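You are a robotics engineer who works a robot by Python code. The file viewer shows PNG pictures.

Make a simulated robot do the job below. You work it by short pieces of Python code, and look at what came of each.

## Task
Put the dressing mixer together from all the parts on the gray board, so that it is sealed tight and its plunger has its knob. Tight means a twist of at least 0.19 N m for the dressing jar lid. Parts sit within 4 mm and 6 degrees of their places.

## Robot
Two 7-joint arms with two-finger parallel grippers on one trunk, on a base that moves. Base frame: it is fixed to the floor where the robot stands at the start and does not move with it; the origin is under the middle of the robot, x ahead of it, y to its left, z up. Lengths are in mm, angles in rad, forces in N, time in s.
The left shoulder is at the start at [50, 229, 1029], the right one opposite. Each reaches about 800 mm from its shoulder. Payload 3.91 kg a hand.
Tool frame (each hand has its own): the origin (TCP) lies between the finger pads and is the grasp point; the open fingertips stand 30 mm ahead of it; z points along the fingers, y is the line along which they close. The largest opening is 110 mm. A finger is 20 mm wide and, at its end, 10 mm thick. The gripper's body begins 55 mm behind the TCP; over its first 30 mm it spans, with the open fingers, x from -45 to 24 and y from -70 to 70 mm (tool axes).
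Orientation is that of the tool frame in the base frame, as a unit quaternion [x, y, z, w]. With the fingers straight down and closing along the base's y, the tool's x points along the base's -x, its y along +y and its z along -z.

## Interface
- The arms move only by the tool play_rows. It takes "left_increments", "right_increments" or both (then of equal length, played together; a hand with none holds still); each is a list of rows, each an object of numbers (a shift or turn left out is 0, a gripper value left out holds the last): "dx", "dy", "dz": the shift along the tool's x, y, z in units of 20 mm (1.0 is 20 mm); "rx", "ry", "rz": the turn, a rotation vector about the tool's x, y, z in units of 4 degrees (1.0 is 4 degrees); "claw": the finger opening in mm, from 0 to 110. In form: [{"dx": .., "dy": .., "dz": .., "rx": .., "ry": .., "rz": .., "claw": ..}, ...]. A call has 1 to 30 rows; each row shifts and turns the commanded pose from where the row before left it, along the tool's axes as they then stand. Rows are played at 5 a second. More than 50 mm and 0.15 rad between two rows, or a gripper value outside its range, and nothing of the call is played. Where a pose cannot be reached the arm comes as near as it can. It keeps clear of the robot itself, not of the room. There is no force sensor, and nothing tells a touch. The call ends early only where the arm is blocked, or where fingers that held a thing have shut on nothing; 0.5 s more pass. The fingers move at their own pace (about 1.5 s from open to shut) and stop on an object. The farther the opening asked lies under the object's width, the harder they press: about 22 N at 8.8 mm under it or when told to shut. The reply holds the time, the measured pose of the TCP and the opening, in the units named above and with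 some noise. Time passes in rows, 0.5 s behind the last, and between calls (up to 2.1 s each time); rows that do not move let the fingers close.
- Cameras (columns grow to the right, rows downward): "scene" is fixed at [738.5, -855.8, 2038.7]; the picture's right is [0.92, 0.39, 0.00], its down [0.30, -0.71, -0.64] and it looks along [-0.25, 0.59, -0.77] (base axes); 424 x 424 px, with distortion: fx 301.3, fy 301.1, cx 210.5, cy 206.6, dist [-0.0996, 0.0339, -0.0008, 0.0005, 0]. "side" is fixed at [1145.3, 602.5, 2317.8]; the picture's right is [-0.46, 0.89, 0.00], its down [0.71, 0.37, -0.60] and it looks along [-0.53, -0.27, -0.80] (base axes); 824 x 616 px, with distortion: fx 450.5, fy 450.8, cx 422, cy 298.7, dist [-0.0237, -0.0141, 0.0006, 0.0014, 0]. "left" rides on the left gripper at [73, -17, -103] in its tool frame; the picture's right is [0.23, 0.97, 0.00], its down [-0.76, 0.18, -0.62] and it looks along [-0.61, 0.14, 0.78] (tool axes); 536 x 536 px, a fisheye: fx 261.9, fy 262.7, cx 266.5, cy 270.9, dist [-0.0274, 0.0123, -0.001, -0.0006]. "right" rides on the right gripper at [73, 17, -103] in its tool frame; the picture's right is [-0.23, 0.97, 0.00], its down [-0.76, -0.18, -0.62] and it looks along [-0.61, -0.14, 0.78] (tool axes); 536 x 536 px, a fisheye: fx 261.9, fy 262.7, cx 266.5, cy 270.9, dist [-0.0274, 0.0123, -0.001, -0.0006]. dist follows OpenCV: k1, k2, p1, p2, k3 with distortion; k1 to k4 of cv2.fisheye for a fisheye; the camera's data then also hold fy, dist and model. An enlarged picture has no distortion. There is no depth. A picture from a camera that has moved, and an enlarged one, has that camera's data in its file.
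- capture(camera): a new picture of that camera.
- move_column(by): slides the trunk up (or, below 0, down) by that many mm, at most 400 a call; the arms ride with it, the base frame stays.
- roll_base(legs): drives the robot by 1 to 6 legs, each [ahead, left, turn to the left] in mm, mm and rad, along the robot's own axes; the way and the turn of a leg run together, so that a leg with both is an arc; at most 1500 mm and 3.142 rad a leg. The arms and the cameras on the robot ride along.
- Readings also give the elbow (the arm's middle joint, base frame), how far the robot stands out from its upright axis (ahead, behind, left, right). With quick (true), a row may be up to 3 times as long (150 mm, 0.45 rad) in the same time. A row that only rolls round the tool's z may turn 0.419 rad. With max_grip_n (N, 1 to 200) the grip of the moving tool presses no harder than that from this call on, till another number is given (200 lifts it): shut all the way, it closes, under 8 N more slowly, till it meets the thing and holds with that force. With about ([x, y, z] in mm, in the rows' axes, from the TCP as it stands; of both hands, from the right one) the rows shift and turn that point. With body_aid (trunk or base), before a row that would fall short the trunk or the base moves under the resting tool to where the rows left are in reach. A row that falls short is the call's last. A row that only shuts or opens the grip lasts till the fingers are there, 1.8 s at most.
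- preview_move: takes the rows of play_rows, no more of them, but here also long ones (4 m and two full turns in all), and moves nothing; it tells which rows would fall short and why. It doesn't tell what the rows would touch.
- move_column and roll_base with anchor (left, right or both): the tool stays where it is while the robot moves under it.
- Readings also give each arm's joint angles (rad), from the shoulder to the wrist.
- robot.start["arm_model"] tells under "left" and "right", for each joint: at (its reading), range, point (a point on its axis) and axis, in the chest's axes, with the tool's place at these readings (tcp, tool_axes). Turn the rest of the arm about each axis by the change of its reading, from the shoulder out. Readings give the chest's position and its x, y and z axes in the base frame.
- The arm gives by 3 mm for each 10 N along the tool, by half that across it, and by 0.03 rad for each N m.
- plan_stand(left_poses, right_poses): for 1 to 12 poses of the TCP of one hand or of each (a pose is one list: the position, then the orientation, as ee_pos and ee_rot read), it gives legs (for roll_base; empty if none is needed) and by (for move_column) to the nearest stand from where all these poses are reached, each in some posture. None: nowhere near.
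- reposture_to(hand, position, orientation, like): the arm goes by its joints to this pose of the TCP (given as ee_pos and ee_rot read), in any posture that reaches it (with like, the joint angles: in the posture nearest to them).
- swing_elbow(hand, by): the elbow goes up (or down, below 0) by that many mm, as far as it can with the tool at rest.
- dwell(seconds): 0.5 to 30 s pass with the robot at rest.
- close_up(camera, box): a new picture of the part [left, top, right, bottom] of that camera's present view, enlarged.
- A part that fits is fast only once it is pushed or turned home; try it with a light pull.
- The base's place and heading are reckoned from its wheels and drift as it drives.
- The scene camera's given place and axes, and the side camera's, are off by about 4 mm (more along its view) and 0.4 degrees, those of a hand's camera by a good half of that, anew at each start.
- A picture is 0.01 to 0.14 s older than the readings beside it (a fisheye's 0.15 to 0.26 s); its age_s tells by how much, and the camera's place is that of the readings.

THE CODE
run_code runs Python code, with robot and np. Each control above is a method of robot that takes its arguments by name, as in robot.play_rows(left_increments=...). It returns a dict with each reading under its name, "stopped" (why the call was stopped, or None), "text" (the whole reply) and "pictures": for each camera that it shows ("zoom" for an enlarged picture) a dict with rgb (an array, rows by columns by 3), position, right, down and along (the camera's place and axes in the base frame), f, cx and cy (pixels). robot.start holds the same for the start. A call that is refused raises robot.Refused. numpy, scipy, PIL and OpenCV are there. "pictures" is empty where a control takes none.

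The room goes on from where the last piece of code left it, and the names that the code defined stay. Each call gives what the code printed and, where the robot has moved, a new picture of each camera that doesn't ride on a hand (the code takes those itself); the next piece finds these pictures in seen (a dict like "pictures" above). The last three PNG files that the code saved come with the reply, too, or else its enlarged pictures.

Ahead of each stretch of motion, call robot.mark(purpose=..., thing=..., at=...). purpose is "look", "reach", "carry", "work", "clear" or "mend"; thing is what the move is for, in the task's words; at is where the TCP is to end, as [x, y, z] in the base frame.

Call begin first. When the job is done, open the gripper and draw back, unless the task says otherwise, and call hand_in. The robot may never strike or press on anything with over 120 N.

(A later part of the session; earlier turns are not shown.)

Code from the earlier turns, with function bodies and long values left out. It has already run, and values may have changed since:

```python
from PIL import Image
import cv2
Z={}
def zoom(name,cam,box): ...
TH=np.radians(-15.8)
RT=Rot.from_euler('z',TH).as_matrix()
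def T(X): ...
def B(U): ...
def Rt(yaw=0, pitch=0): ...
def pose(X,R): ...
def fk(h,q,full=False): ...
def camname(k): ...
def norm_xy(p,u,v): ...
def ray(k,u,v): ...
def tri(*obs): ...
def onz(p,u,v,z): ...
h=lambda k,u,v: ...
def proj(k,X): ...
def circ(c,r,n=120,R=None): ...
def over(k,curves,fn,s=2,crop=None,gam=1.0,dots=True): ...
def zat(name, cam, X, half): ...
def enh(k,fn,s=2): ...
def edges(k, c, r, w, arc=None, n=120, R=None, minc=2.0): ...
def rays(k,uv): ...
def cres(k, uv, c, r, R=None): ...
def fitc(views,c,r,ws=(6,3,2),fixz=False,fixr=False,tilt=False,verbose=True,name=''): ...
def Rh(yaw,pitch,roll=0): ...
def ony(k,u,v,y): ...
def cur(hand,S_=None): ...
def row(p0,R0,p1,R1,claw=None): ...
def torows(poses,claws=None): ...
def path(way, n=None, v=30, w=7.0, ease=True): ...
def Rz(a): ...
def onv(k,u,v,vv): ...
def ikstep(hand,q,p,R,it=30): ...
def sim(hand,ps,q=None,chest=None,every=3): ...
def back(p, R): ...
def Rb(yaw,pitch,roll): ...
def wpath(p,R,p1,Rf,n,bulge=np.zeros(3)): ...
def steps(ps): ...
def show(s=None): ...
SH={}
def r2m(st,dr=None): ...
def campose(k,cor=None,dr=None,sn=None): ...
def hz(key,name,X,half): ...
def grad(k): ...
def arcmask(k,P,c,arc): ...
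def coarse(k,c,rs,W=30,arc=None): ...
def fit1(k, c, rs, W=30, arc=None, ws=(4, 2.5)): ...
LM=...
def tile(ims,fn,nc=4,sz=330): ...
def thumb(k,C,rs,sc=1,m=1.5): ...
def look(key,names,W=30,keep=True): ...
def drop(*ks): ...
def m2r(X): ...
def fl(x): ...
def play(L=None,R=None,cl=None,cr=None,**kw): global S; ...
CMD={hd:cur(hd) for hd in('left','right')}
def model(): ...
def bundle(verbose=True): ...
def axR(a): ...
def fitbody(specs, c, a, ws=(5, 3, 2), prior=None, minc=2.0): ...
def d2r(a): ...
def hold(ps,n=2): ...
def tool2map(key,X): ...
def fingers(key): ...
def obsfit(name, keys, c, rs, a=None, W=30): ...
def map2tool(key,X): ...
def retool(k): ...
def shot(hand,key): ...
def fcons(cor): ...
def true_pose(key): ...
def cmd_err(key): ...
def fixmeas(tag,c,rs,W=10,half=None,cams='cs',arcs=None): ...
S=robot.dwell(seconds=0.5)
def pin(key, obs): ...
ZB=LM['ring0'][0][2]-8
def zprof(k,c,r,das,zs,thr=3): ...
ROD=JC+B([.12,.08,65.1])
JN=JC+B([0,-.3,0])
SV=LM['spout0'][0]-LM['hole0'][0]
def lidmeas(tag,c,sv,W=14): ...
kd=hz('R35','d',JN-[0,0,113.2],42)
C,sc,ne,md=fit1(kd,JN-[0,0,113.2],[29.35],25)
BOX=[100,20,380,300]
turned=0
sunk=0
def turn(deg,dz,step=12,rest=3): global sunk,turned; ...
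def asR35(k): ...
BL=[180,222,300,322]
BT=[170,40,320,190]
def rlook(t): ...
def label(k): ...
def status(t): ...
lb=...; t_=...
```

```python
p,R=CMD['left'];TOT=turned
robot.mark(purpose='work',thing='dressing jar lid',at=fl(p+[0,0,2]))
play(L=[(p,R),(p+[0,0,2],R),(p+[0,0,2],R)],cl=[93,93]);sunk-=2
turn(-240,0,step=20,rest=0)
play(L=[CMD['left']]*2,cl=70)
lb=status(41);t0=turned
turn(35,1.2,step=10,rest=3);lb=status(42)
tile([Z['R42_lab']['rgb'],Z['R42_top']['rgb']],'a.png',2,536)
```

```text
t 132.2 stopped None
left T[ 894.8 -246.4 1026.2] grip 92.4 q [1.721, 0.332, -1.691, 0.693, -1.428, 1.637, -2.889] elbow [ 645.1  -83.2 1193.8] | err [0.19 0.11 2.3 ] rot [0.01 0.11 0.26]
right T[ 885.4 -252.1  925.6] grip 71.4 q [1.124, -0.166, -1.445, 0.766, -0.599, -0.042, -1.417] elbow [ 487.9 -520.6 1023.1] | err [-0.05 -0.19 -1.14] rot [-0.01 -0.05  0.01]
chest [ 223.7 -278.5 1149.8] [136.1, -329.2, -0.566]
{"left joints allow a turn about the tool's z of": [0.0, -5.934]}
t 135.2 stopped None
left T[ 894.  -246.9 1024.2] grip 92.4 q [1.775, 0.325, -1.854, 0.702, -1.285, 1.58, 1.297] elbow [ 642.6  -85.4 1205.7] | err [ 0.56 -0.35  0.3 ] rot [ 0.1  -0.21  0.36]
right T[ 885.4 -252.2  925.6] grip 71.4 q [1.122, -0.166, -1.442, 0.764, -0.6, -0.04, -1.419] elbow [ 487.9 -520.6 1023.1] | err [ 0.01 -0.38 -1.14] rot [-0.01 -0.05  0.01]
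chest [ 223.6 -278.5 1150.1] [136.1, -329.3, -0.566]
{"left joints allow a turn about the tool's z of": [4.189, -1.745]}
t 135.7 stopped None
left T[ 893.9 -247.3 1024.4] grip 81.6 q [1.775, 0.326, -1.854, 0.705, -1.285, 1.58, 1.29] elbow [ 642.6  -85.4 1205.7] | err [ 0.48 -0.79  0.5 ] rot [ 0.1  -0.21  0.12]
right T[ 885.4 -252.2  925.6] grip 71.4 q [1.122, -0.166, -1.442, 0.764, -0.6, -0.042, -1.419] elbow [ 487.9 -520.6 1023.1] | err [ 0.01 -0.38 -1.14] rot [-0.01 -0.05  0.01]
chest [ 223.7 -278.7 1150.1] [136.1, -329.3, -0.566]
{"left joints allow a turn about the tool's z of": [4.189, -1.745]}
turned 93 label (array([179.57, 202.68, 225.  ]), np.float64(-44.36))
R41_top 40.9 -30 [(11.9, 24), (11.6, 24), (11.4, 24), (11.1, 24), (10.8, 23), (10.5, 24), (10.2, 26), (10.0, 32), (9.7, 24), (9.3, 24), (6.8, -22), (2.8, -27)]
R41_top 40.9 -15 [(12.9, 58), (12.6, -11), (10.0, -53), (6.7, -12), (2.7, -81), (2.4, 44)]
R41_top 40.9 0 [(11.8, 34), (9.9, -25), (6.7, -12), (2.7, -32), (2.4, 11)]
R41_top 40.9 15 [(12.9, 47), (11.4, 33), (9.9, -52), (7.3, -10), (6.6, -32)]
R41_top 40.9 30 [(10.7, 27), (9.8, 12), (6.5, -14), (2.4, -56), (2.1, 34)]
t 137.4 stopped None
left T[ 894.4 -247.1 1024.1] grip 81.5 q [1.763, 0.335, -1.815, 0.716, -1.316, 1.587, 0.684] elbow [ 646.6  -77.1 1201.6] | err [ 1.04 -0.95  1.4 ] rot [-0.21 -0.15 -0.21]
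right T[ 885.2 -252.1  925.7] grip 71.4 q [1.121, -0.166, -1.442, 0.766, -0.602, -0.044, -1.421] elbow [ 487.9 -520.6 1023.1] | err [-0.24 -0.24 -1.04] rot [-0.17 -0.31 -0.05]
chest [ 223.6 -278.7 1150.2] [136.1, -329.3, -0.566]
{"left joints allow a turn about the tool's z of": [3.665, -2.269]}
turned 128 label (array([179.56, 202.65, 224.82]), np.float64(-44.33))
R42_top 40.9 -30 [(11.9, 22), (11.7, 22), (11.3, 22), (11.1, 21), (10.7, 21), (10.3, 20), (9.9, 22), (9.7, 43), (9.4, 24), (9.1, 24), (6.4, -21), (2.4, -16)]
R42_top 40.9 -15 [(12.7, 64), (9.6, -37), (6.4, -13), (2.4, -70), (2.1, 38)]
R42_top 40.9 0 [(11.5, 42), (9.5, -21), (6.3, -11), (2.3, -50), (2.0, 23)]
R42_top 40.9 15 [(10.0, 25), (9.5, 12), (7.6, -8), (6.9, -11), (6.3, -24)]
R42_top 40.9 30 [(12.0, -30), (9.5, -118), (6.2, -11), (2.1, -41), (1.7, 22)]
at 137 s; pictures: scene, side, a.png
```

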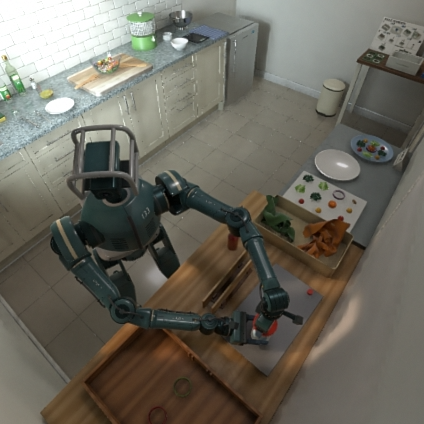

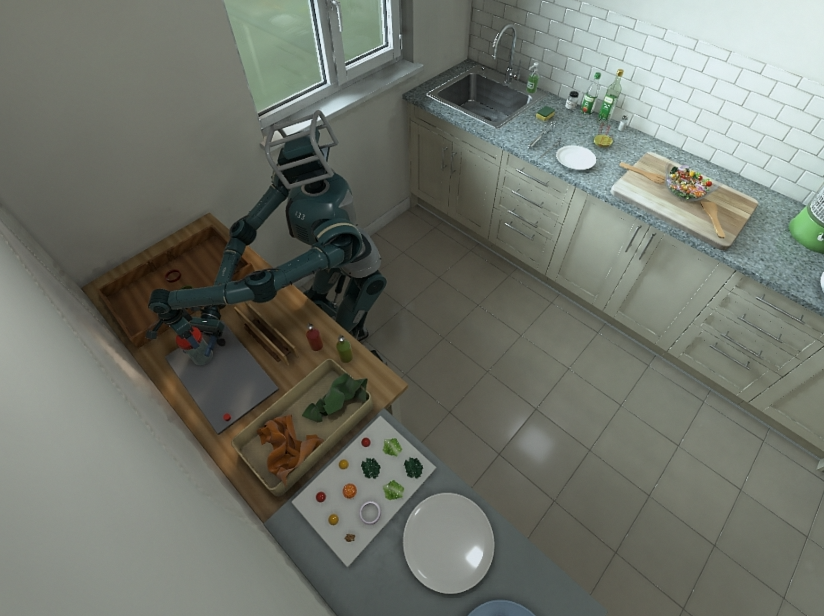

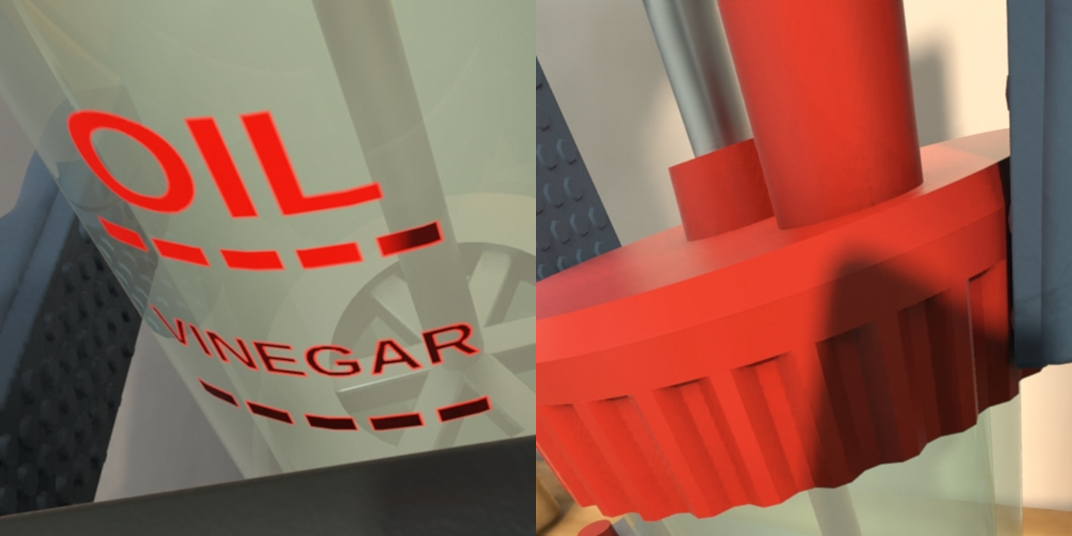

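```python
import inspect
turn(45,0.5,step=12,rest=3); lb=status(43)
tile([Z['R43_lab']['rgb'],Z['R43_top']['rgb']],'a.png',2,500)
```

```text
t 139.1 stopped None
left T[ 894.2 -247.4 1023.6] grip 81.5 q [1.77, 0.332, -1.836, 0.712, -1.297, 1.583, -0.106] elbow [ 646.   -78.4 1203. ] | err [ 0.7  -1.66  1.4 ] rot [-0.03 -0.11 -0.38]
right T[ 885.2 -252.1  925.6] grip 71.4 q [1.124, -0.164, -1.447, 0.77, -0.599, -0.045, -1.417] elbow [ 485.5 -527.1 1021.3] | err [-0.24 -0.24 -1.14] rot [-0.2  -0.24 -0.06]
chest [ 223.7 -278.7 1149.4] [136.1, -329.3, -0.566]
{"left joints allow a turn about the tool's z of": [2.793, -3.142]}
turned 173 label (array([179.46, 202.64, 225.01]), np.float64(-44.36))
R43_top 40.9 -30 [(11.9, 25), (11.7, 26), (11.4, 26), (11.0, 25), (10.8, 23), (10.3, 21), (9.9, 21), (9.6, 21), (9.2, 44), (5.9, -18), (1.9, -10)]
R43_top 40.9 -15 [(9.6, 24), (9.1, 12), (5.9, -12), (1.8, -44)]
R43_top 40.9 0 []
R43_top 40.9 15 []
R43_top 40.9 30 [(11.8, -46), (9.0, -111), (5.7, -14)]
at 139 s; pictures: scene, side, a.png
```

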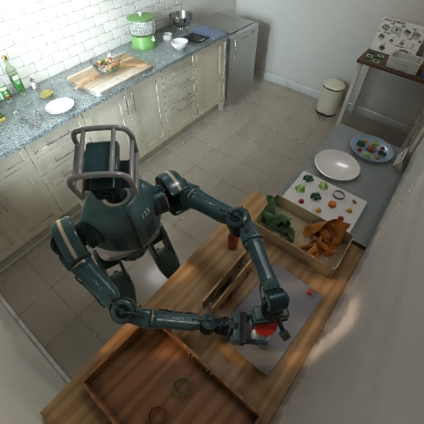

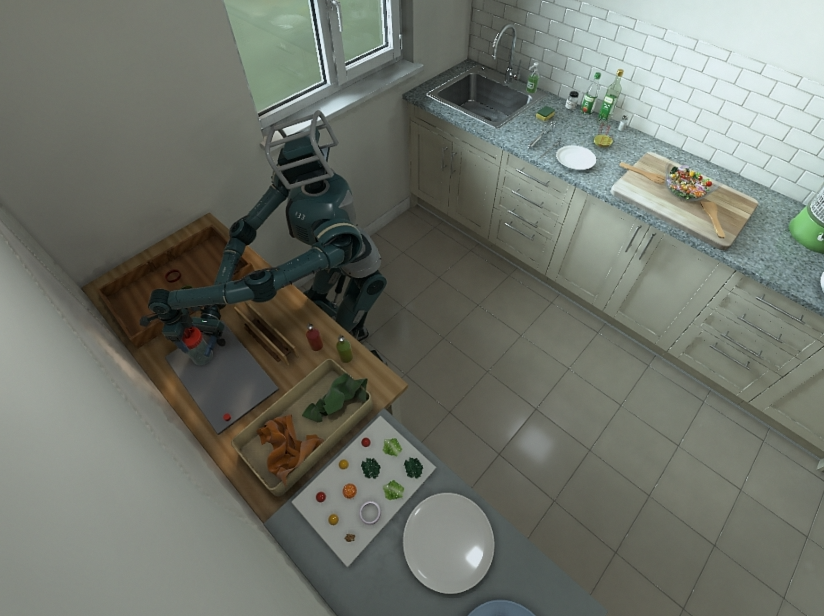

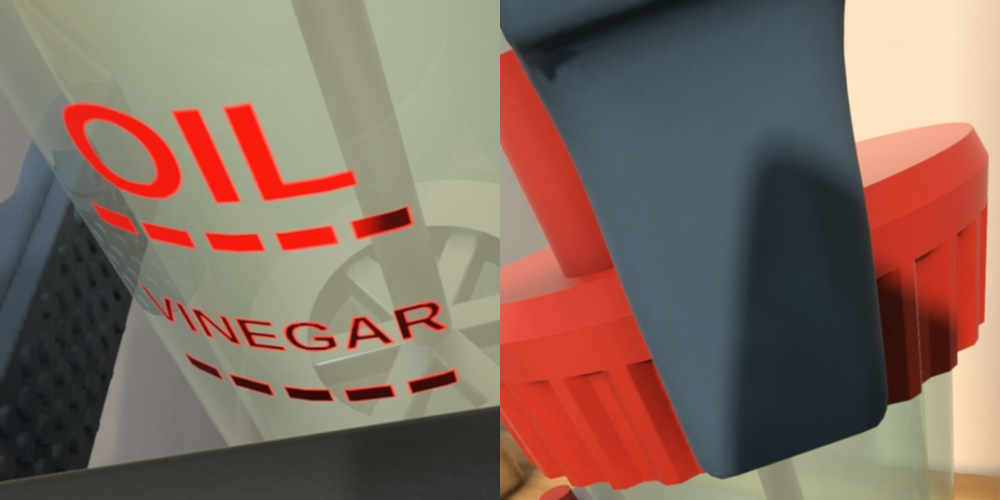

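```python
turn(48,0.53,step=12,rest=3); lb=status(44)
tile([Z['R44_lab']['rgb'],Z['R44_top']['rgb']],'a.png',2,500)
```

```text
t 140.8 stopped None
left T[ 894.5 -246.  1023. ] grip 81.5 q [1.752, 0.339, -1.785, 0.714, -1.339, 1.595, -0.937] elbow [ 642.4  -79.2 1200.2] | err [ 0.43 -0.53  1.33] rot [-0.23 -0.11 -0.19]
right T[ 885.2 -251.8  925.7] grip 71.4 q [1.126, -0.166, -1.449, 0.768, -0.599, -0.045, -1.417] elbow [ 488.  -523.1 1023. ] | err [-0.23  0.07 -1.04] rot [-0.31 -0.19  0.04]
chest [ 223.6 -278.9 1149.4] [136.1, -329.3, -0.566]
{"left joints allow a turn about the tool's z of": [2.094, -4.014]}
turned 221 label (array([179.57, 202.68, 224.99]), np.float64(-44.17))
R44_top 40.9 -30 [(10.0, 40), (9.7, 8), (9.4, 8), (9.1, 10), (8.8, -33), (5.5, -10)]
R44_top 40.9 -15 [(12.3, 13), (10.6, 26), (8.7, -28), (5.5, -12), (1.5, -32), (1.2, 10)]
R44_top 40.9 0 [(10.9, 33), (8.7, -23), (5.5, -12), (1.4, -73), (1.2, 43)]
R44_top 40.9 15 [(12.3, 59), (8.7, -55), (6.5, -12), (6.1, -10), (5.4, -20), (1.3, -19)]
R44_top 40.9 30 [(11.5, 62), (8.7, -32), (5.3, -15)]
at 141 s; pictures: scene, side, a.png
```

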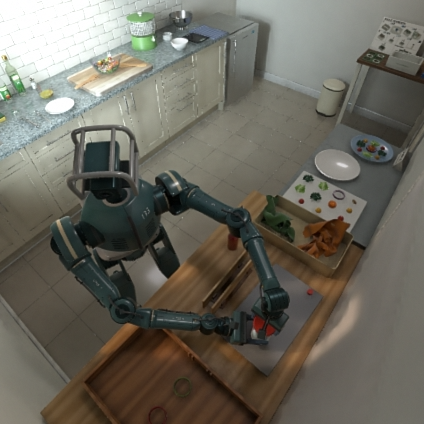

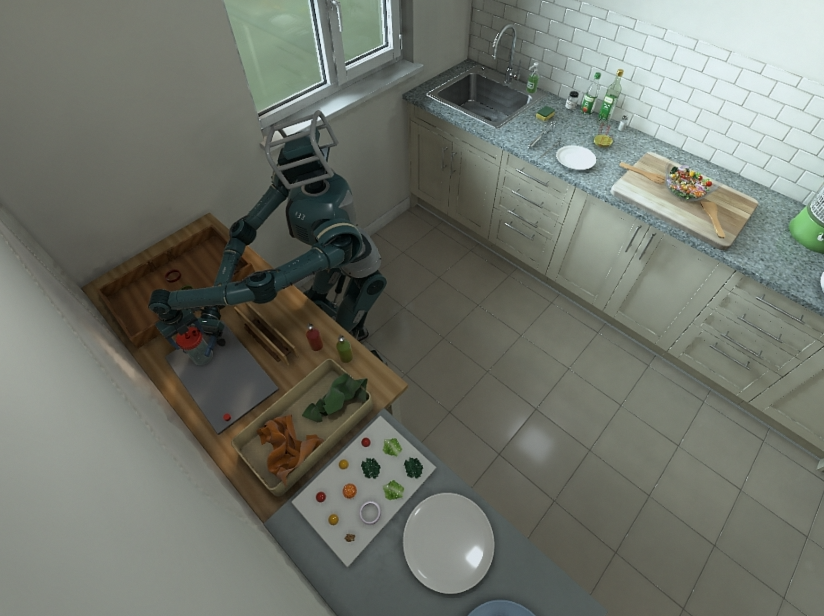

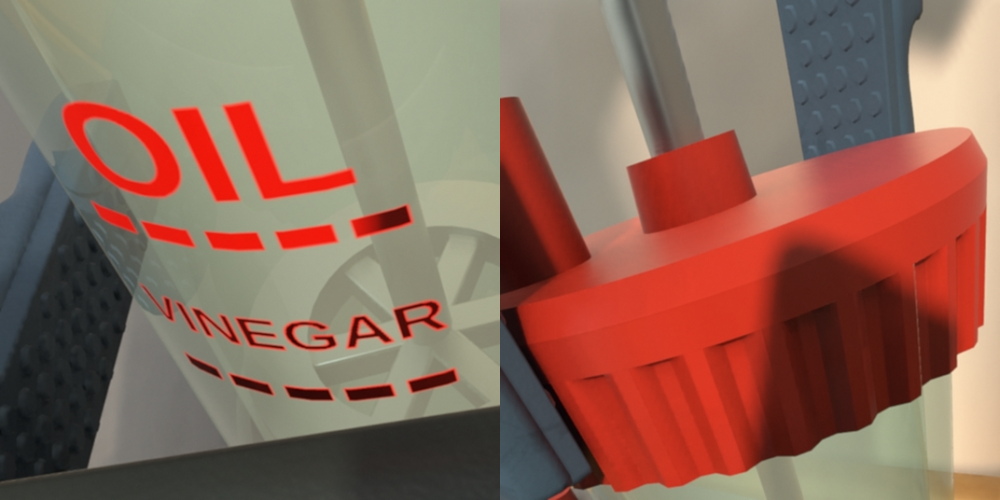

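```python
turn(48,0.53,step=12,rest=3); lb=status(45)
tile([Z['R45_lab']['rgb'],Z['R45_top']['rgb']],'a.png',2,500)
```

```text
t 142.5 stopped None
left T[ 894.6 -246.9 1022.6] grip 81.5 q [1.737, 0.333, -1.745, 0.703, -1.377, 1.613, -1.773] elbow [ 643.5  -77.5 1193.8] | err [ 0.1  -1.16  1.46] rot [-0.16  0.05 -0.13]
right T[ 885.4 -252.1  925.5] grip 71.4 q [1.122, -0.166, -1.44, 0.764, -0.6, -0.04, -1.419] elbow [ 486.4 -519.5 1021.6] | err [-0.05 -0.19 -1.24] rot [-0.01 -0.05  0.01]
chest [ 223.5 -278.7 1149.4] [136.1, -329.3, -0.566]
{"left joints allow a turn about the tool's z of": [1.222, -4.712]}
turned 269 label (array([179.66, 202.73, 225.04]), np.float64(-44.09))
R45_top 40.9 -30 [(12.0, 25), (11.7, 25), (11.4, 25), (11.1, 20), (10.5, 24), (10.2, 26), (10.0, 25), (9.6, 24), (9.4, 23), (8.3, -33), (5.0, -18), (1.1, -13)]
R45_top 40.9 -15 [(11.1, 49), (8.3, 17), (5.0, -16), (1.0, -29), (0.7, 8)]
R45_top 40.9 0 [(10.6, 27), (8.2, -20), (5.0, -14), (1.0, -80), (0.7, 45)]
R45_top 40.9 15 [(12.0, 80), (8.2, -90), (6.5, -12), (6.3, -12), (4.9, -13), (0.9, -21)]
R45_top 40.9 30 [(11.1, -31), (8.2, -93), (4.8, -16), (0.8, -11), (-0.9, -8)]
at 143 s; pictures: scene, side, a.png
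```

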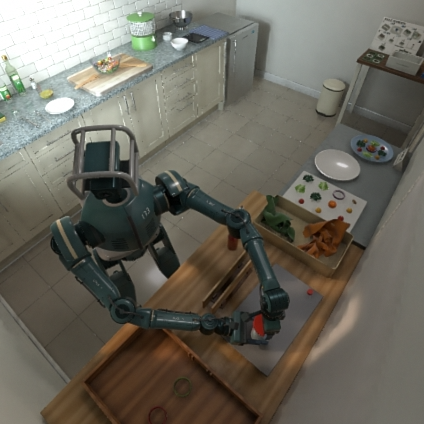

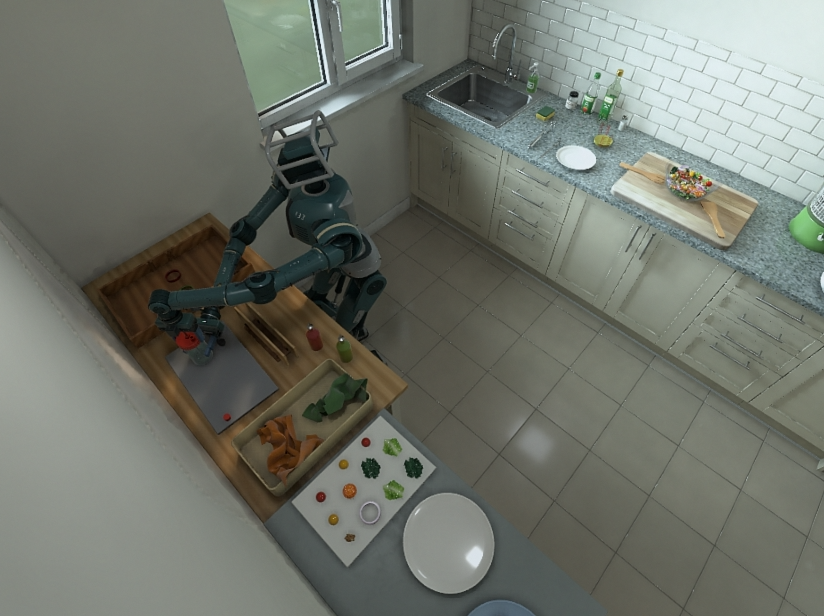

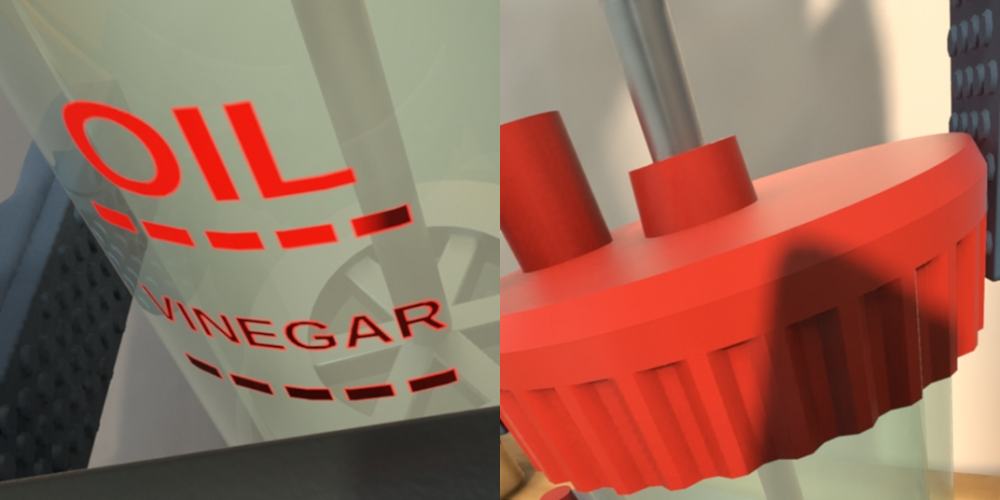

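```python
turn(60,0.66,step=12,rest=3); lb=status(46)
tile([Z['R46_lab']['rgb'],Z['R46_top']['rgb']],'a.png',2,500)
```

```text
t 144.6 stopped None
left T[ 896.  -244.8 1021.6] grip 81.0 q [1.721, 0.335, -1.7, 0.698, -1.417, 1.625, -2.815] elbow [ 645.   -81.3 1194. ] | err [1.38 1.66 1.12] rot [-0.24 -0.22  0.47]
right T[ 885.2 -251.8  925.1] grip 70.8 q [1.129, -0.169, -1.463, 0.768, -0.586, -0.063, -1.41] elbow [ 488.4 -520.1 1022.3] | err [-0.23  0.07 -1.64] rot [-0.18 -0.05 -0.72]
chest [ 224.  -278.8 1149.4] [136.1, -329.3, -0.566]
{"left joints allow a turn about the tool's z of": [0.175, -5.76]}
turned 329 label (array([165.01, 187.83, 205.23]), np.float64(-43.39))
R46_top 40.9 -30 [(11.9, 26), (11.6, 27), (11.4, 27), (11.0, 26), (10.8, 25), (10.2, 23), (9.9, 24), (9.6, 23), (9.2, 43), (5.9, -21), (1.9, -17)]
R46_top 40.9 -15 [(12.5, 80), (9.1, 37), (5.9, -16), (1.9, -78), (1.6, 43)]
R46_top 40.9 0 [(11.3, 44), (9.1, -22), (5.9, -11), (1.8, -36), (1.5, 14)]
R46_top 40.9 15 [(12.6, 67), (9.1, -119), (7.4, -8), (7.0, -11), (6.6, -11), (5.8, -22)]
R46_top 40.9 30 []
at 145 s; pictures: scene, side, a.png
```

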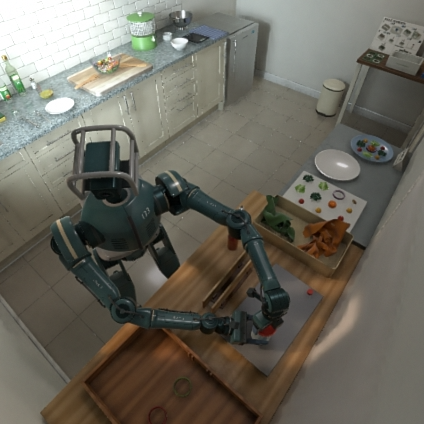

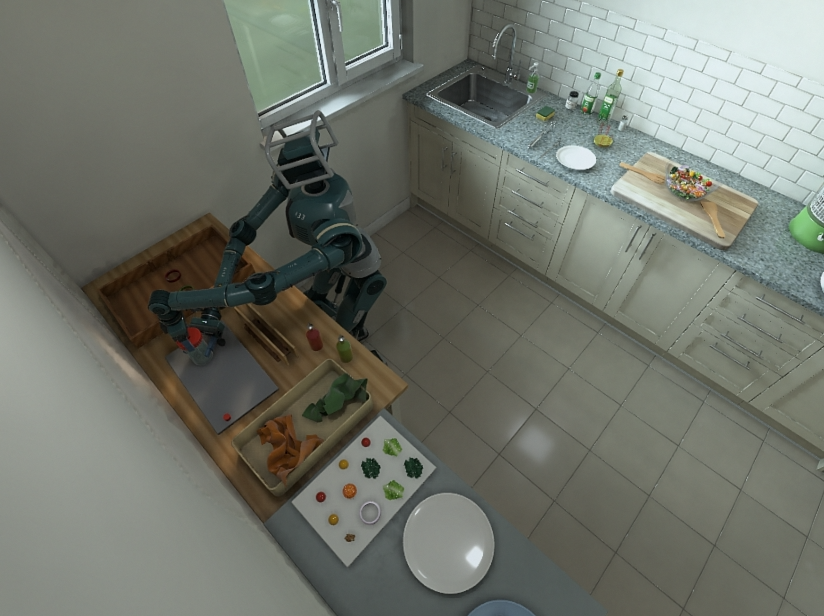

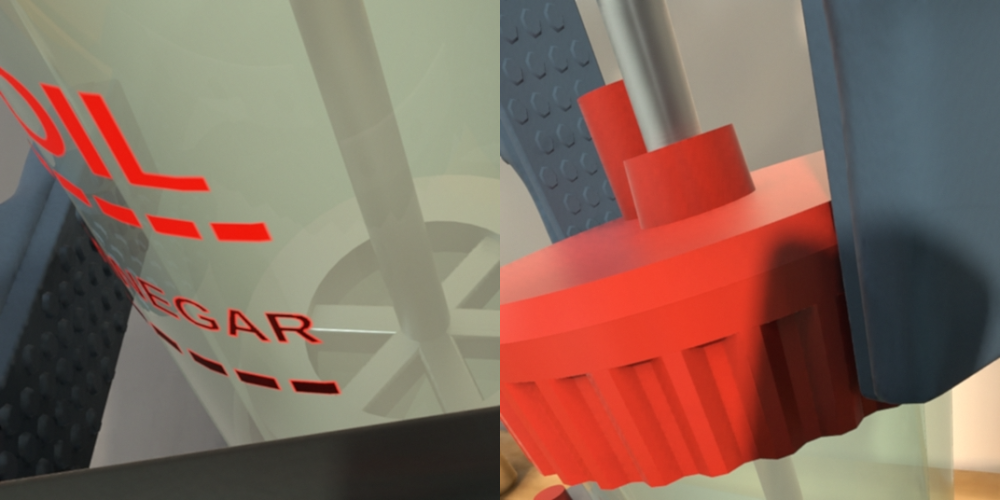

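```python
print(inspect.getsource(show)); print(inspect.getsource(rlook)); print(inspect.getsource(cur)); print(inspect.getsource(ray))
r=robot.capture(camera='right');print([k for k in r.keys()]); print(r['text'][:600])
tile([Z['R45']['rgb'],Z['R46']['rgb']],'a.png',2,536)
```

```text
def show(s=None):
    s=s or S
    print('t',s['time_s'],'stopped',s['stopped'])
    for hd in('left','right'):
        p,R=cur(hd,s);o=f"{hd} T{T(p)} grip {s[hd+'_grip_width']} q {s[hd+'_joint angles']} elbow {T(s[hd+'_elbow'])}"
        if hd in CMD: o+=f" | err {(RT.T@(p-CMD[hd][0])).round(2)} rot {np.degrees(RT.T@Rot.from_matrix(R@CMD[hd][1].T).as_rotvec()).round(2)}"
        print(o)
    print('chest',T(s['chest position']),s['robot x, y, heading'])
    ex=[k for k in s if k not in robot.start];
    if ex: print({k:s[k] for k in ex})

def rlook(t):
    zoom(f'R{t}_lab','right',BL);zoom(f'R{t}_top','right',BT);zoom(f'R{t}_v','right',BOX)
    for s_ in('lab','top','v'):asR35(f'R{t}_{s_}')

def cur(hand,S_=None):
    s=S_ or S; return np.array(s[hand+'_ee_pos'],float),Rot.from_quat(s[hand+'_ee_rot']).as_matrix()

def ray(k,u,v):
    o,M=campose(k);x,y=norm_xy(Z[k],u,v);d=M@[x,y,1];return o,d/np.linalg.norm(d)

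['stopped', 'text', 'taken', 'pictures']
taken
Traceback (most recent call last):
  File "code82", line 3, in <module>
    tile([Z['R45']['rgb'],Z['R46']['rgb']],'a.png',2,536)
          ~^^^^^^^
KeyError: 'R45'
at 145 s; pictures: none, as the robot has not moved
```

```python
print([k for k in Z if k.startswith('R3') or k.startswith('R4')])
shot('right','R46f')
Image.fromarray(np.hstack([Z['R35']['rgb'],Z['R46f']['rgb']])).save('a.png')
tile([Z['R45_v']['rgb'],Z['R46_v']['rgb']],'b.png',2,536)
```

```text
['R3', 'R3_cap', 'R3_jar', 'R3_ring', 'R3_disc', 'R4', 'R4_m', 'R4_cap', 'R4_ring', 'R4_disc', 'R4_hole', 'R4_spout', 'R32', 'R32_j', 'R33', 'R33_j', 'R34', 'R35', 'R35_g', 'R35_d', 'R36', 'R36_g', 'R36_v', 'R37', 'R37_v', 'R37_lab', 'R37_top', 'R38_lab', 'R38_top', 'R38_v', 'R39_lab', 'R39_top', 'R39_v', 'R40_lab', 'R40_top', 'R40_v', 'R41_lab', 'R41_top', 'R41_v', 'R42_lab', 'R42_top', 'R42_v', 'R43_lab', 'R43_top', 'R43_v', 'R44_lab', 'R44_top', 'R44_v', 'R45_lab', 'R45_top', 'R45_v', 'R46_lab', 'R46_top', 'R46_v']
at 145 s; pictures: a.png, b.png
```

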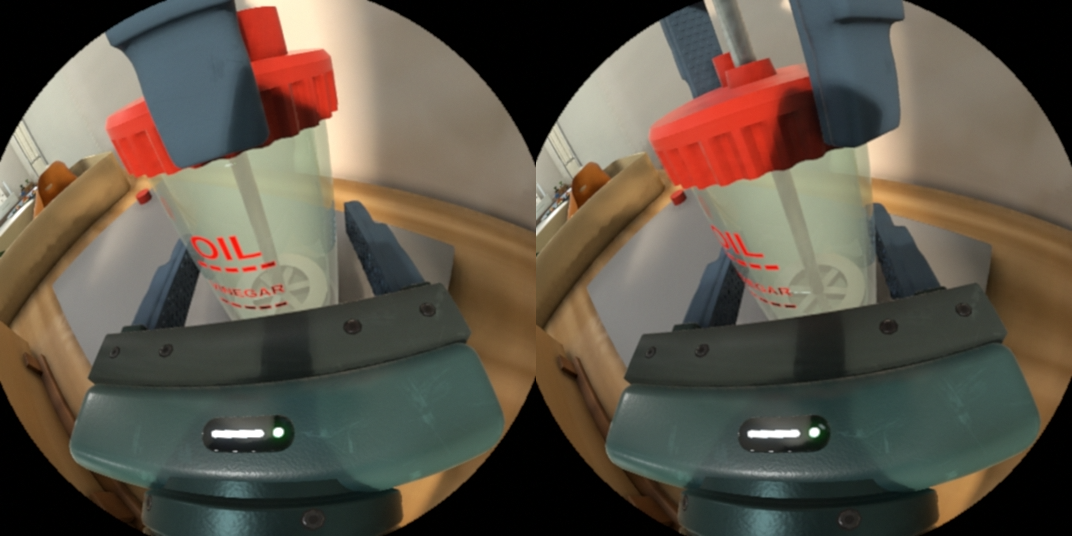

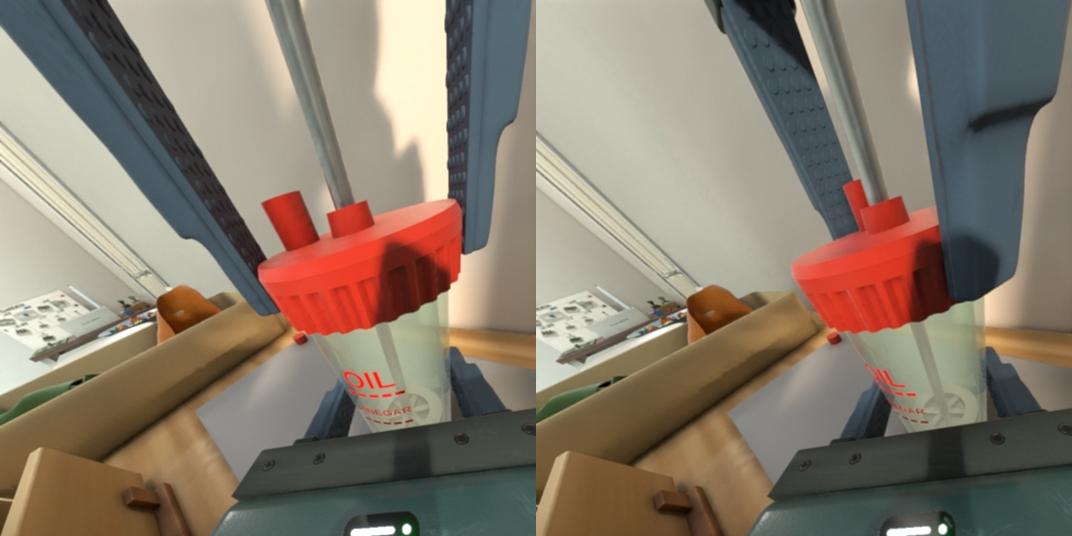

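```python
def camrot(ka,kb,mask):
    a=cv2.cvtColor(Z[ka]['rgb'],cv2.COLOR_RGB2GRAY);b=cv2.cvtColor(Z[kb]['rgb'],cv2.COLOR_RGB2GRAY)
    pa=cv2.goodFeaturesToTrack(a,80,.02,4,mask=mask);pb,st,_=cv2.calcOpticalFlowPyrLK(a,b,pa,None,winSize=(21,21),maxLevel=2)
    pa=pa[st[:,0]==1,0];pb=pb[st[:,0]==1,0]
    da=np.array([ray(ka,*p)[1] for p in pa]);db=np.array([ray(ka,*p)[1] for p in pb])
    az=np.degrees(np.arctan2(da[:,1],da[:,0])-np.arctan2(db[:,1],db[:,0]));el=np.degrees(np.arcsin(da[:,2])-np.arcsin(db[:,2]))
    return np.median(az).round(3),az.std().round(3),np.median(el).round(3),len(pa)
H,W_=Z['R45_v']['rgb'].shape[:2];print(H,W_)
mk=np.zeros((H,W_),np.uint8);s_=H/536;mk[int(250*s_):int(350*s_),int(5*s_):int(140*s_)]=255
for k in ('R41_v','R42_v','R43_v','R44_v','R45_v','R46_v'): print(k,camrot('R37_v',k,mk))
zoom('R47_v','right',BOX);asR35('R47_v');print(camrot('R37_v','R47_v',mk))
zat('c46','scene',JN+[0,0,-40],120);zat('s46','side',JN+[0,0,-40],120)
cv=[circ(JN+[0,0,4.5],40.9,60),circ([JN[0],JN[1],ZB],35.5,60)]
Image.fromarray(np.hstack([cv2.resize(over('c46',cv,None,1),(700,700)),cv2.resize(over('s46',cv,None,1),(700,700))])).save('a.png')
```

```text
536 536
R41_v (np.float64(0.056), np.float64(0.013), np.float64(0.033), 80)
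R42_v (np.float64(-0.003), np.float64(0.009), np.float64(-0.113), 80)
R43_v (np.float64(0.043), np.float64(0.145), np.float64(-0.038), 80)
R44_v (np.float64(0.081), np.float64(0.142), np.float64(-0.169), 80)
R45_v (np.float64(0.078), np.float64(0.15), np.float64(0.108), 80)
R46_v (np.float64(-0.596), np.float64(0.017), np.float64(-0.103), 80)
(np.float64(-0.6), np.float64(0.009), np.float64(-0.103), 80)
at 145 s; pictures: a.png
```

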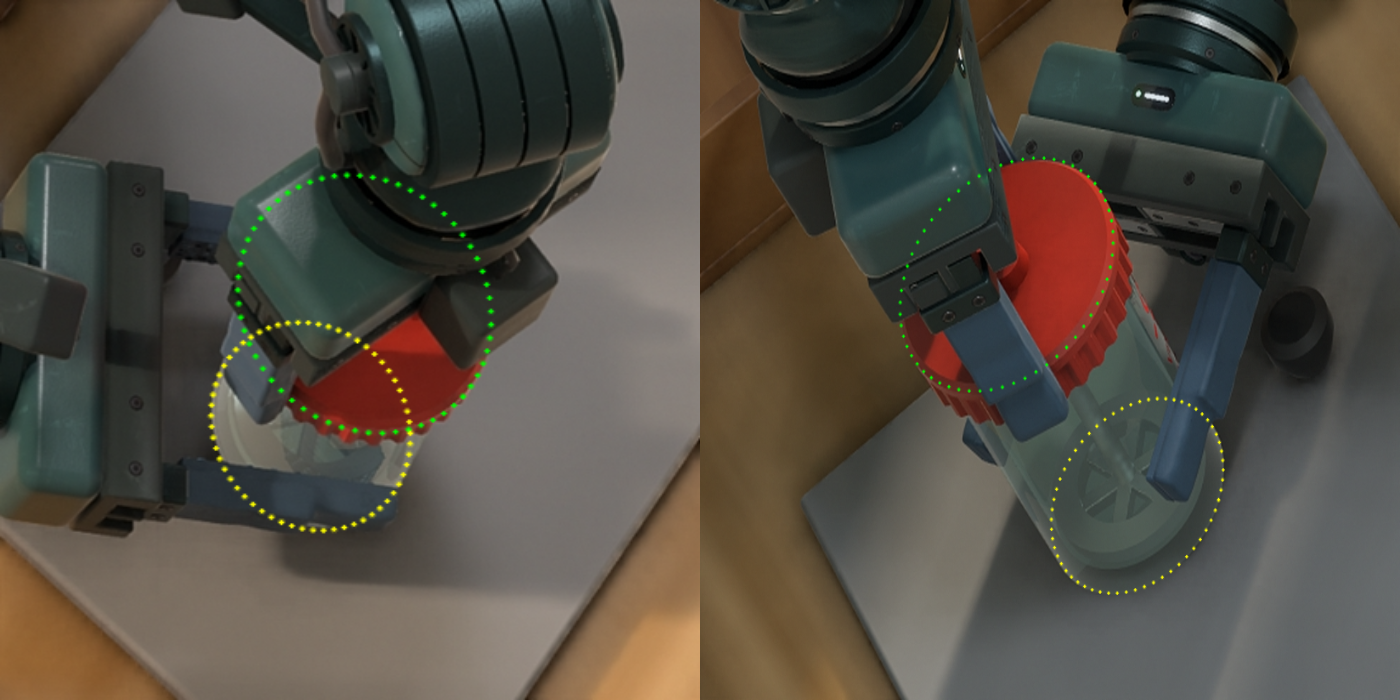

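```python
print({k:(T(m2r(v[0])),v[1]) for k,v in LM.items()})
pc,Rc_=CMD['left'];x_=RT.T@Rc_[:,0];yaw0=np.degrees(np.arctan2(x_[1],x_[0]))-360;print(T(pc),yaw0)
CAP=m2r(LM['cap'][0]);print(T(CAP))
def cap_pose(yaw,p,ztip=4.6):
    R=Rh(yaw,p,180);tip=np.array([CAP[0],CAP[1],CAP[2]-13+ztip])
    # the finger's middle line passes through the middle of the contact
    mid=np.array([CAP[0],CAP[1],(tip[2]+CAP[2])/2]);tip=mid+R[:,2]*(mid[2]-tip[2])/np.cos(np.radians(p))
    return tip-30*R[:,2],R
for p in (12,15,18):
    g,Rcap=cap_pose(12,p)
    way=[CMD['left'],(pc+[0,0,45],Rh(yaw0+35,0,180)),(pc+[0,0,90],Rh(yaw0+80,0,180)),(B([915,-110,1070]),Rh(-50,p*.4,180)),(g+[0,0,45],Rcap),(g,Rcap)]
    ps=path(way,v=30,w=8.2);print(p,len(ps));sim('left',ps,every=4)
```

```text
{'cap': (array([959.6,  23.5, 883.6]), [11.0]), 'knob': (array([ 814.7, -239.5,  893.5]), [9.95]), 'jar0': (array([ 935.7, -236. , 1000.7]), [35.9, 32.4]), 'jheld0': (array([ 894.3, -248.7, 1010.8]), [35.9, 32.4]), 'jtilt0': (array([1045.4, -264.7,  992.8]), [35.9, 32.4]), 'jar': (array([ 894.4, -247.2, 1000.6]), [35.9, 32.4]), 'rod0': (array([ 964.7, -129.3, 1056.8]), [2.4]), 'disc0': (array([ 964.7, -129.3,  878.5]), [29.35]), 'dh0': (array([ 894.5, -245.6, 1017.6]), [29.35]), 'rod': (array([ 894.2, -247.2, 1064.7]), [2.46]), 'ring0': (array([929. , -40.2, 878.6]), [31.9, 27.85]), 'rh0': (array([ 894.4, -247.2, 1011.6]), [31.9, 27.85]), 'hole0': (array([824.2, -17.7, 898.7]), [4.5, 8]), 'spout0': (array([818.3, -43.1, 906.8]), [4.9, 8])}
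[ 894.6 -246.4 1020.5] -199.0
[959.6  23.5 883.6]
12 31
0 [ 1.72  0.34 -1.7   0.71 -1.42  1.62 -2.82] err 0.0 tcp [ 895. -246. 1020.] elbow [ 646.  -79. 1191.] D 586
4 [ 1.77  0.31 -1.7   0.66 -1.4   1.68 -2.42] err 0.0 tcp [ 895. -246. 1052.] elbow [ 643.  -86. 1207.] D 590
8 [ 1.83  0.26 -1.71  0.55 -1.38  1.75 -1.91] err 0.0 tcp [ 895. -246. 1092.] elbow [ 638. -101. 1226.] D 598
12 [ 1.86  0.25 -1.72  0.51 -1.36  1.77 -1.39] err 0.0 tcp [ 895. -243. 1110.] elbow [ 635. -104. 1234.] D 601
16 [ 1.86  0.46 -1.73  0.71 -1.35  1.7  -0.84] err 0.0 tcp [ 903. -182. 1094.] elbow [ 636.  -38. 1228.] D 586
20 [ 1.84  0.64 -1.77  0.8  -1.36  1.61 -0.38] err 0.0 tcp [ 916. -104. 1067.] elbow [ 628.   17. 1215.] D 577
24 [ 1.77  0.77 -1.81  0.77 -1.42  1.45  0.01] err 0.0 tcp [ 941.  -19. 1017.] elbow [ 619.   52. 1192.] D 580
28 [ 1.62  0.78 -1.85  0.72 -1.45  1.25  0.43] err 0.0 tcp [954.  22. 936.] elbow [ 620.   56. 1156.] D 585
30 [ 1.56  0.77 -1.85  0.69 -1.44  1.19  0.43] err 0.0 tcp [954.  22. 904.] elbow [ 622.   52. 1142.] D 588
15 31
0 [ 1.72  0.34 -1.7   0.71 -1.42  1.62 -2.82] err 0.0 tcp [ 895. -246. 1020.] elbow [ 646.  -79. 1191.] D 586
4 [ 1.77  0.31 -1.7   0.66 -1.4   1.68 -2.42] err 0.0 tcp [ 895. -246. 1052.] elbow [ 643.  -86. 1207.] D 590
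8 [ 1.83  0.26 -1.71  0.55 -1.38  1.75 -1.91] err 0.0 tcp [ 895. -246. 1092.] elbow [ 638. -101. 1226.] D 598
12 [ 1.86  0.25 -1.72  0.51 -1.36  1.77 -1.38] err 0.0 tcp [ 895. -243. 1110.] elbow [ 635. -104. 1234.] D 600
16 [ 1.86  0.47 -1.73  0.73 -1.35  1.69 -0.83] err 0.0 tcp [ 903. -182. 1094.] elbow [ 636.  -35. 1228.] D 584
20 [ 1.84  0.66 -1.76  0.83 -1.36  1.59 -0.37] err 0.0 tcp [ 916. -104. 1067.] elbow [ 626.   23. 1214.] D 574
24 [ 1.78  0.81 -1.81  0.85 -1.43  1.41  0.05] err 0.0 tcp [ 940.  -19. 1016.] elbow [ 613.   63. 1192.] D 572
28 [ 1.64  0.84 -1.87  0.83 -1.5   1.19  0.51] err 0.0 tcp [953.  22. 935.] elbow [ 613.   70. 1159.] D 574
30 [ 1.58  0.82 -1.87  0.8  -1.49  1.13  0.5 ] err 0.0 tcp [953.  22. 904.] elbow [ 615.   66. 1145.] D 577
18 31
0 [ 1.72  0.34 -1.7   0.71 -1.42  1.62 -2.82] err 0.0 tcp [ 895. -246. 1020.] elbow [ 646.  -79. 1191.] D 586
4 [ 1.77  0.31 -1.7   0.66 -1.4   1.68 -2.42] err 0.0 tcp [ 895. -246. 1052.] elbow [ 643.  -86. 1207.] D 590
8 [ 1.83  0.26 -1.71  0.55 -1.38  1.75 -1.91] err 0.0 tcp [ 895. -246. 1093.] elbow [ 638. -101. 1226.] D 598
12 [ 1.86  0.25 -1.72  0.51 -1.36  1.77 -1.38] err 0.0 tcp [ 895. -243. 1110.] elbow [ 635. -102. 1234.] D 600
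16 [ 1.86  0.48 -1.72  0.74 -1.34  1.68 -0.82] err 0.0 tcp [ 903. -182. 1094.] elbow [ 636.  -31. 1228.] D 583
20 [ 1.84  0.69 -1.76  0.86 -1.36  1.57 -0.36] err 0.0 tcp [ 916. -104. 1067.] elbow [ 624.   29. 1214.] D 571
24 [ 1.78  0.84 -1.81  0.92 -1.45  1.36  0.09] err 0.0 tcp [ 940.  -19. 1016.] elbow [ 608.   74. 1192.] D 564
28 [ 1.65  0.88 -1.88  0.92 -1.55  1.14  0.57] err 0.0 tcp [952.  22. 935.] elbow [ 606.   82. 1161.] D 564
30 [ 1.59  0.87 -1.88  0.9  -1.54  1.08  0.57] err 0.0 tcp [952.  22. 904.] elbow [ 609.   78. 1147.] D 567
at 145 s; pictures: none, as the robot has not moved
```

```python
PC=10;g,Rcap=cap_pose(12,PC)
way=[CMD['left'],(pc+[0,0,45],Rh(yaw0+35,0,180)),(pc+[0,0,90],Rh(yaw0+80,0,180)),(B([915,-110,1070]),Rh(-50,PC*.4,180)),(g+[0,0,32],Rcap)]
ps=path(way,n=28);print(max(np.linalg.norm([r.get(k,0) for k in('rx','ry','rz')])*4 for r in torows(ps)))
t=robot.preview_move(left_increments=torows(ps))['text'];print(t)
if 'every row' in t:
    robot.mark(purpose='clear',thing='dressing jar lid',at=fl(pc))
    play(L=[CMD['left']]*2,cl=100)
    assert S['left_grip_width']>96
    robot.mark(purpose='reach',thing='spout cap',at=fl(ps[-1][0]))
    play(L=hold(ps,2),cl=[100]*13+[42])
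    shot('left','L50');ims=look('L50',['cap'],W=12,keep=False)
    rlook(50);print(camrot('R37_v','R50_v',mk));zprof('R50_top',JN,40.9,(-30,-15,0,15,30),np.arange(14,-2,-.1),8)
    tile([Z['L50']['rgb']]+ims+[Z['R50_v']['rgb'],Z['R50_top']['rgb']],'a.png',2,536)
```

```text
8.12932206950677
every row is in reach
t 145.4 stopped None
left T[ 895.2 -245.4 1021.5] grip 99.9 q [1.721, 0.337, -1.7, 0.7, -1.417, 1.623, -2.824] elbow [ 643.4  -80.  1192.2] | err [0.62 1.03 1.02] rot [-0.12 -0.23 -0.  ]
right T[ 885.6 -252.7  924.8] grip 70.7 q [1.127, -0.168, -1.454, 0.764, -0.592, -0.047, -1.412] elbow [ 488.4 -520.1 1022.3] | err [ 0.14 -0.86 -1.94] rot [-0.17  0.23 -0.15]
chest [ 224.7 -280.  1149.6] [136.1, -329.2, -0.566]
{"left joints allow a turn about the tool's z of": [0.175, -5.76]}
t 151.8 stopped None
left T[958.5  22.7 937. ] grip 42.5 q [1.611, 0.728, -1.85, 0.593, -1.405, 1.293, 0.361] elbow [ 626.    39.1 1156. ] | err [3.33 0.17 0.27] rot [-0.01  0.01 -0.11]
right T[ 885.9 -252.6  924.8] grip 70.7 q [1.129, -0.168, -1.457, 0.766, -0.59, -0.051, -1.412] elbow [ 488.4 -520.1 1022.3] | err [ 0.43 -0.78 -1.94] rot [-0.21  0.12 -0.24]
chest [ 225.  -280.1 1149.2] [136.1, -329.3, -0.566]
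{"left joints allow a turn about the tool's z of": [3.316, -2.618]}
L50_cap d [1.04 0.75] scale 0.997 120 0.01
(np.float64(-0.155), np.float64(0.155), np.float64(-0.043), 80)
R50_top 40.9 -30 [(11.9, 27), (11.7, 27), (11.4, 27), (11.0, 27), (10.8, 27), (10.5, 26), (10.3, 26), (10.0, 26), (9.6, 26), (9.1, -34), (5.8, -26), (1.8, -18)]
R50_top 40.9 -15 [(12.6, 77), (9.0, -44), (5.8, -29), (1.8, -72), (1.5, 41)]
R50_top 40.9 0 [(11.3, 50), (9.0, -30), (5.7, -22), (1.7, -43), (1.4, 16)]
R50_top 40.9 15 [(12.6, -51), (9.0, -109), (7.0, -10), (5.7, -36)]
R50_top 40.9 30 [(11.9, -41), (9.0, -109), (5.6, -20), (1.5, -43), (1.2, 22)]
at 152 s; pictures: scene, side, a.png
```

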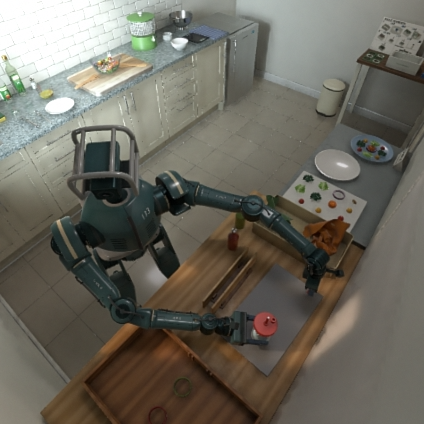

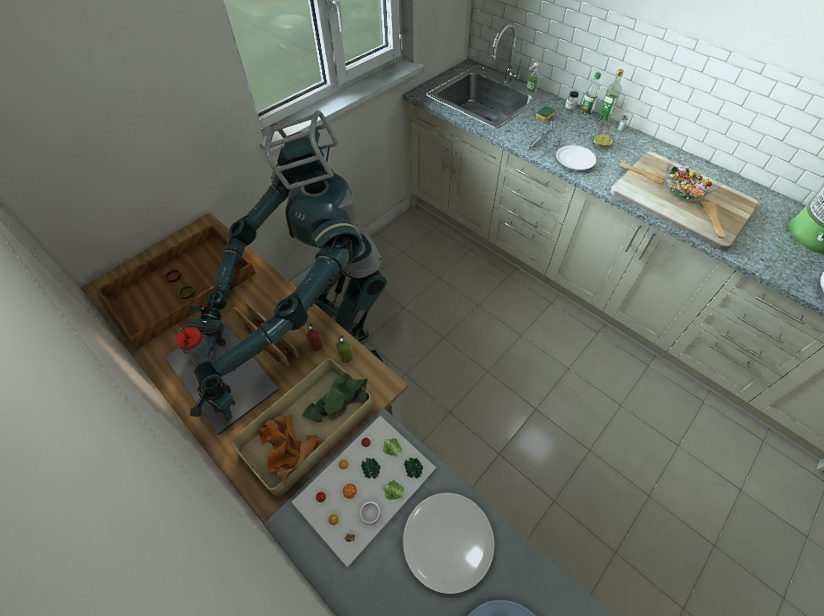

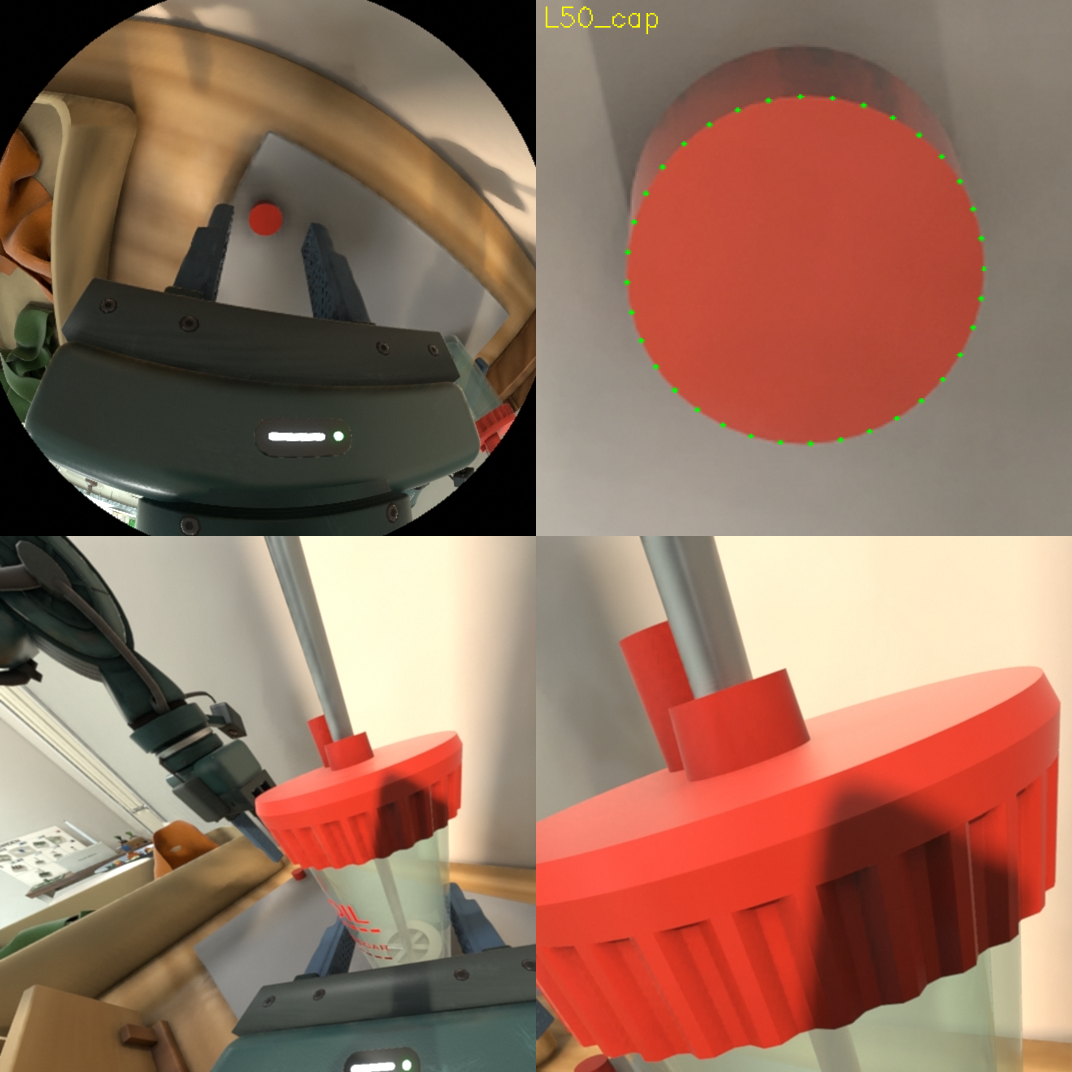

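```python
print(RT.T@SV)
sv=Rz(-569)@SV;bos=JN+[0,0,14.6];print(RT.T@sv)
SP,i1=fixmeas('50sp',bos+sv,[4.9,8],W=6);print('spout',T(m2r(SP)),(SP-JN)[2])
RD,i2=fixmeas('50rd',ROD,[2.46],W=4,half=25);print('rod',T(m2r(RD)))
LT,i3=fixmeas('50lt',JN+[0,0,8.5],[38.4],W=4);print('lid top',T(m2r(LT)),(LT-JN)[2])
tile(i1+i2+i3,'a.png',2,500)
c,rs=LM['cap'];C,sc,ne,md=fit1('L50_cap',c,rs,12);pin('L50',[('L50_cap',*proj('L50_cap',C)[0],c)]);e,r=cmd_err('L50');print(map2tool('L50',c), Rcap.T@(CAP-CMD['left'][0]))
print(fit1('L50_cap',c,rs,3))
```

```text
[ -6.213 -25.268   8.028]
[17.685 19.088  8.028]
c50sp d [-0.74  0.4 ] 1.003 111 0.68
s50sp d [0.12 1.25] 1.001 93 0.61
spout [ 911.6 -227.6 1022.7] 21.96532668859595
c50rd d [0.21 0.68] 1.014 120 0.02
s50rd d [0.16 0.6 ] 0.991 118 0.02
rod [ 894.7 -246.5 1065.9]
c50lt d [0.68 0.36] 1.016 59 0.08
s50lt d [0.62 1.52] 1.014 112 0.04
lid top [ 895.  -246.8 1008.3] 7.56216259341511
L50 true-cmd [ 1.79 -0.48 -1.23] [ 0.01  0.15 -0.11] read-cmd [3.33 0.17 0.27]
[-6.107 -0.814 51.633] [-4.827 -0.    53.113]
(array([ 926.79 , -238.696,  883.59 ]), np.float64(0.9981548980245638), 120, np.float64(0.01303373324915099))
at 152 s; pictures: a.png
```

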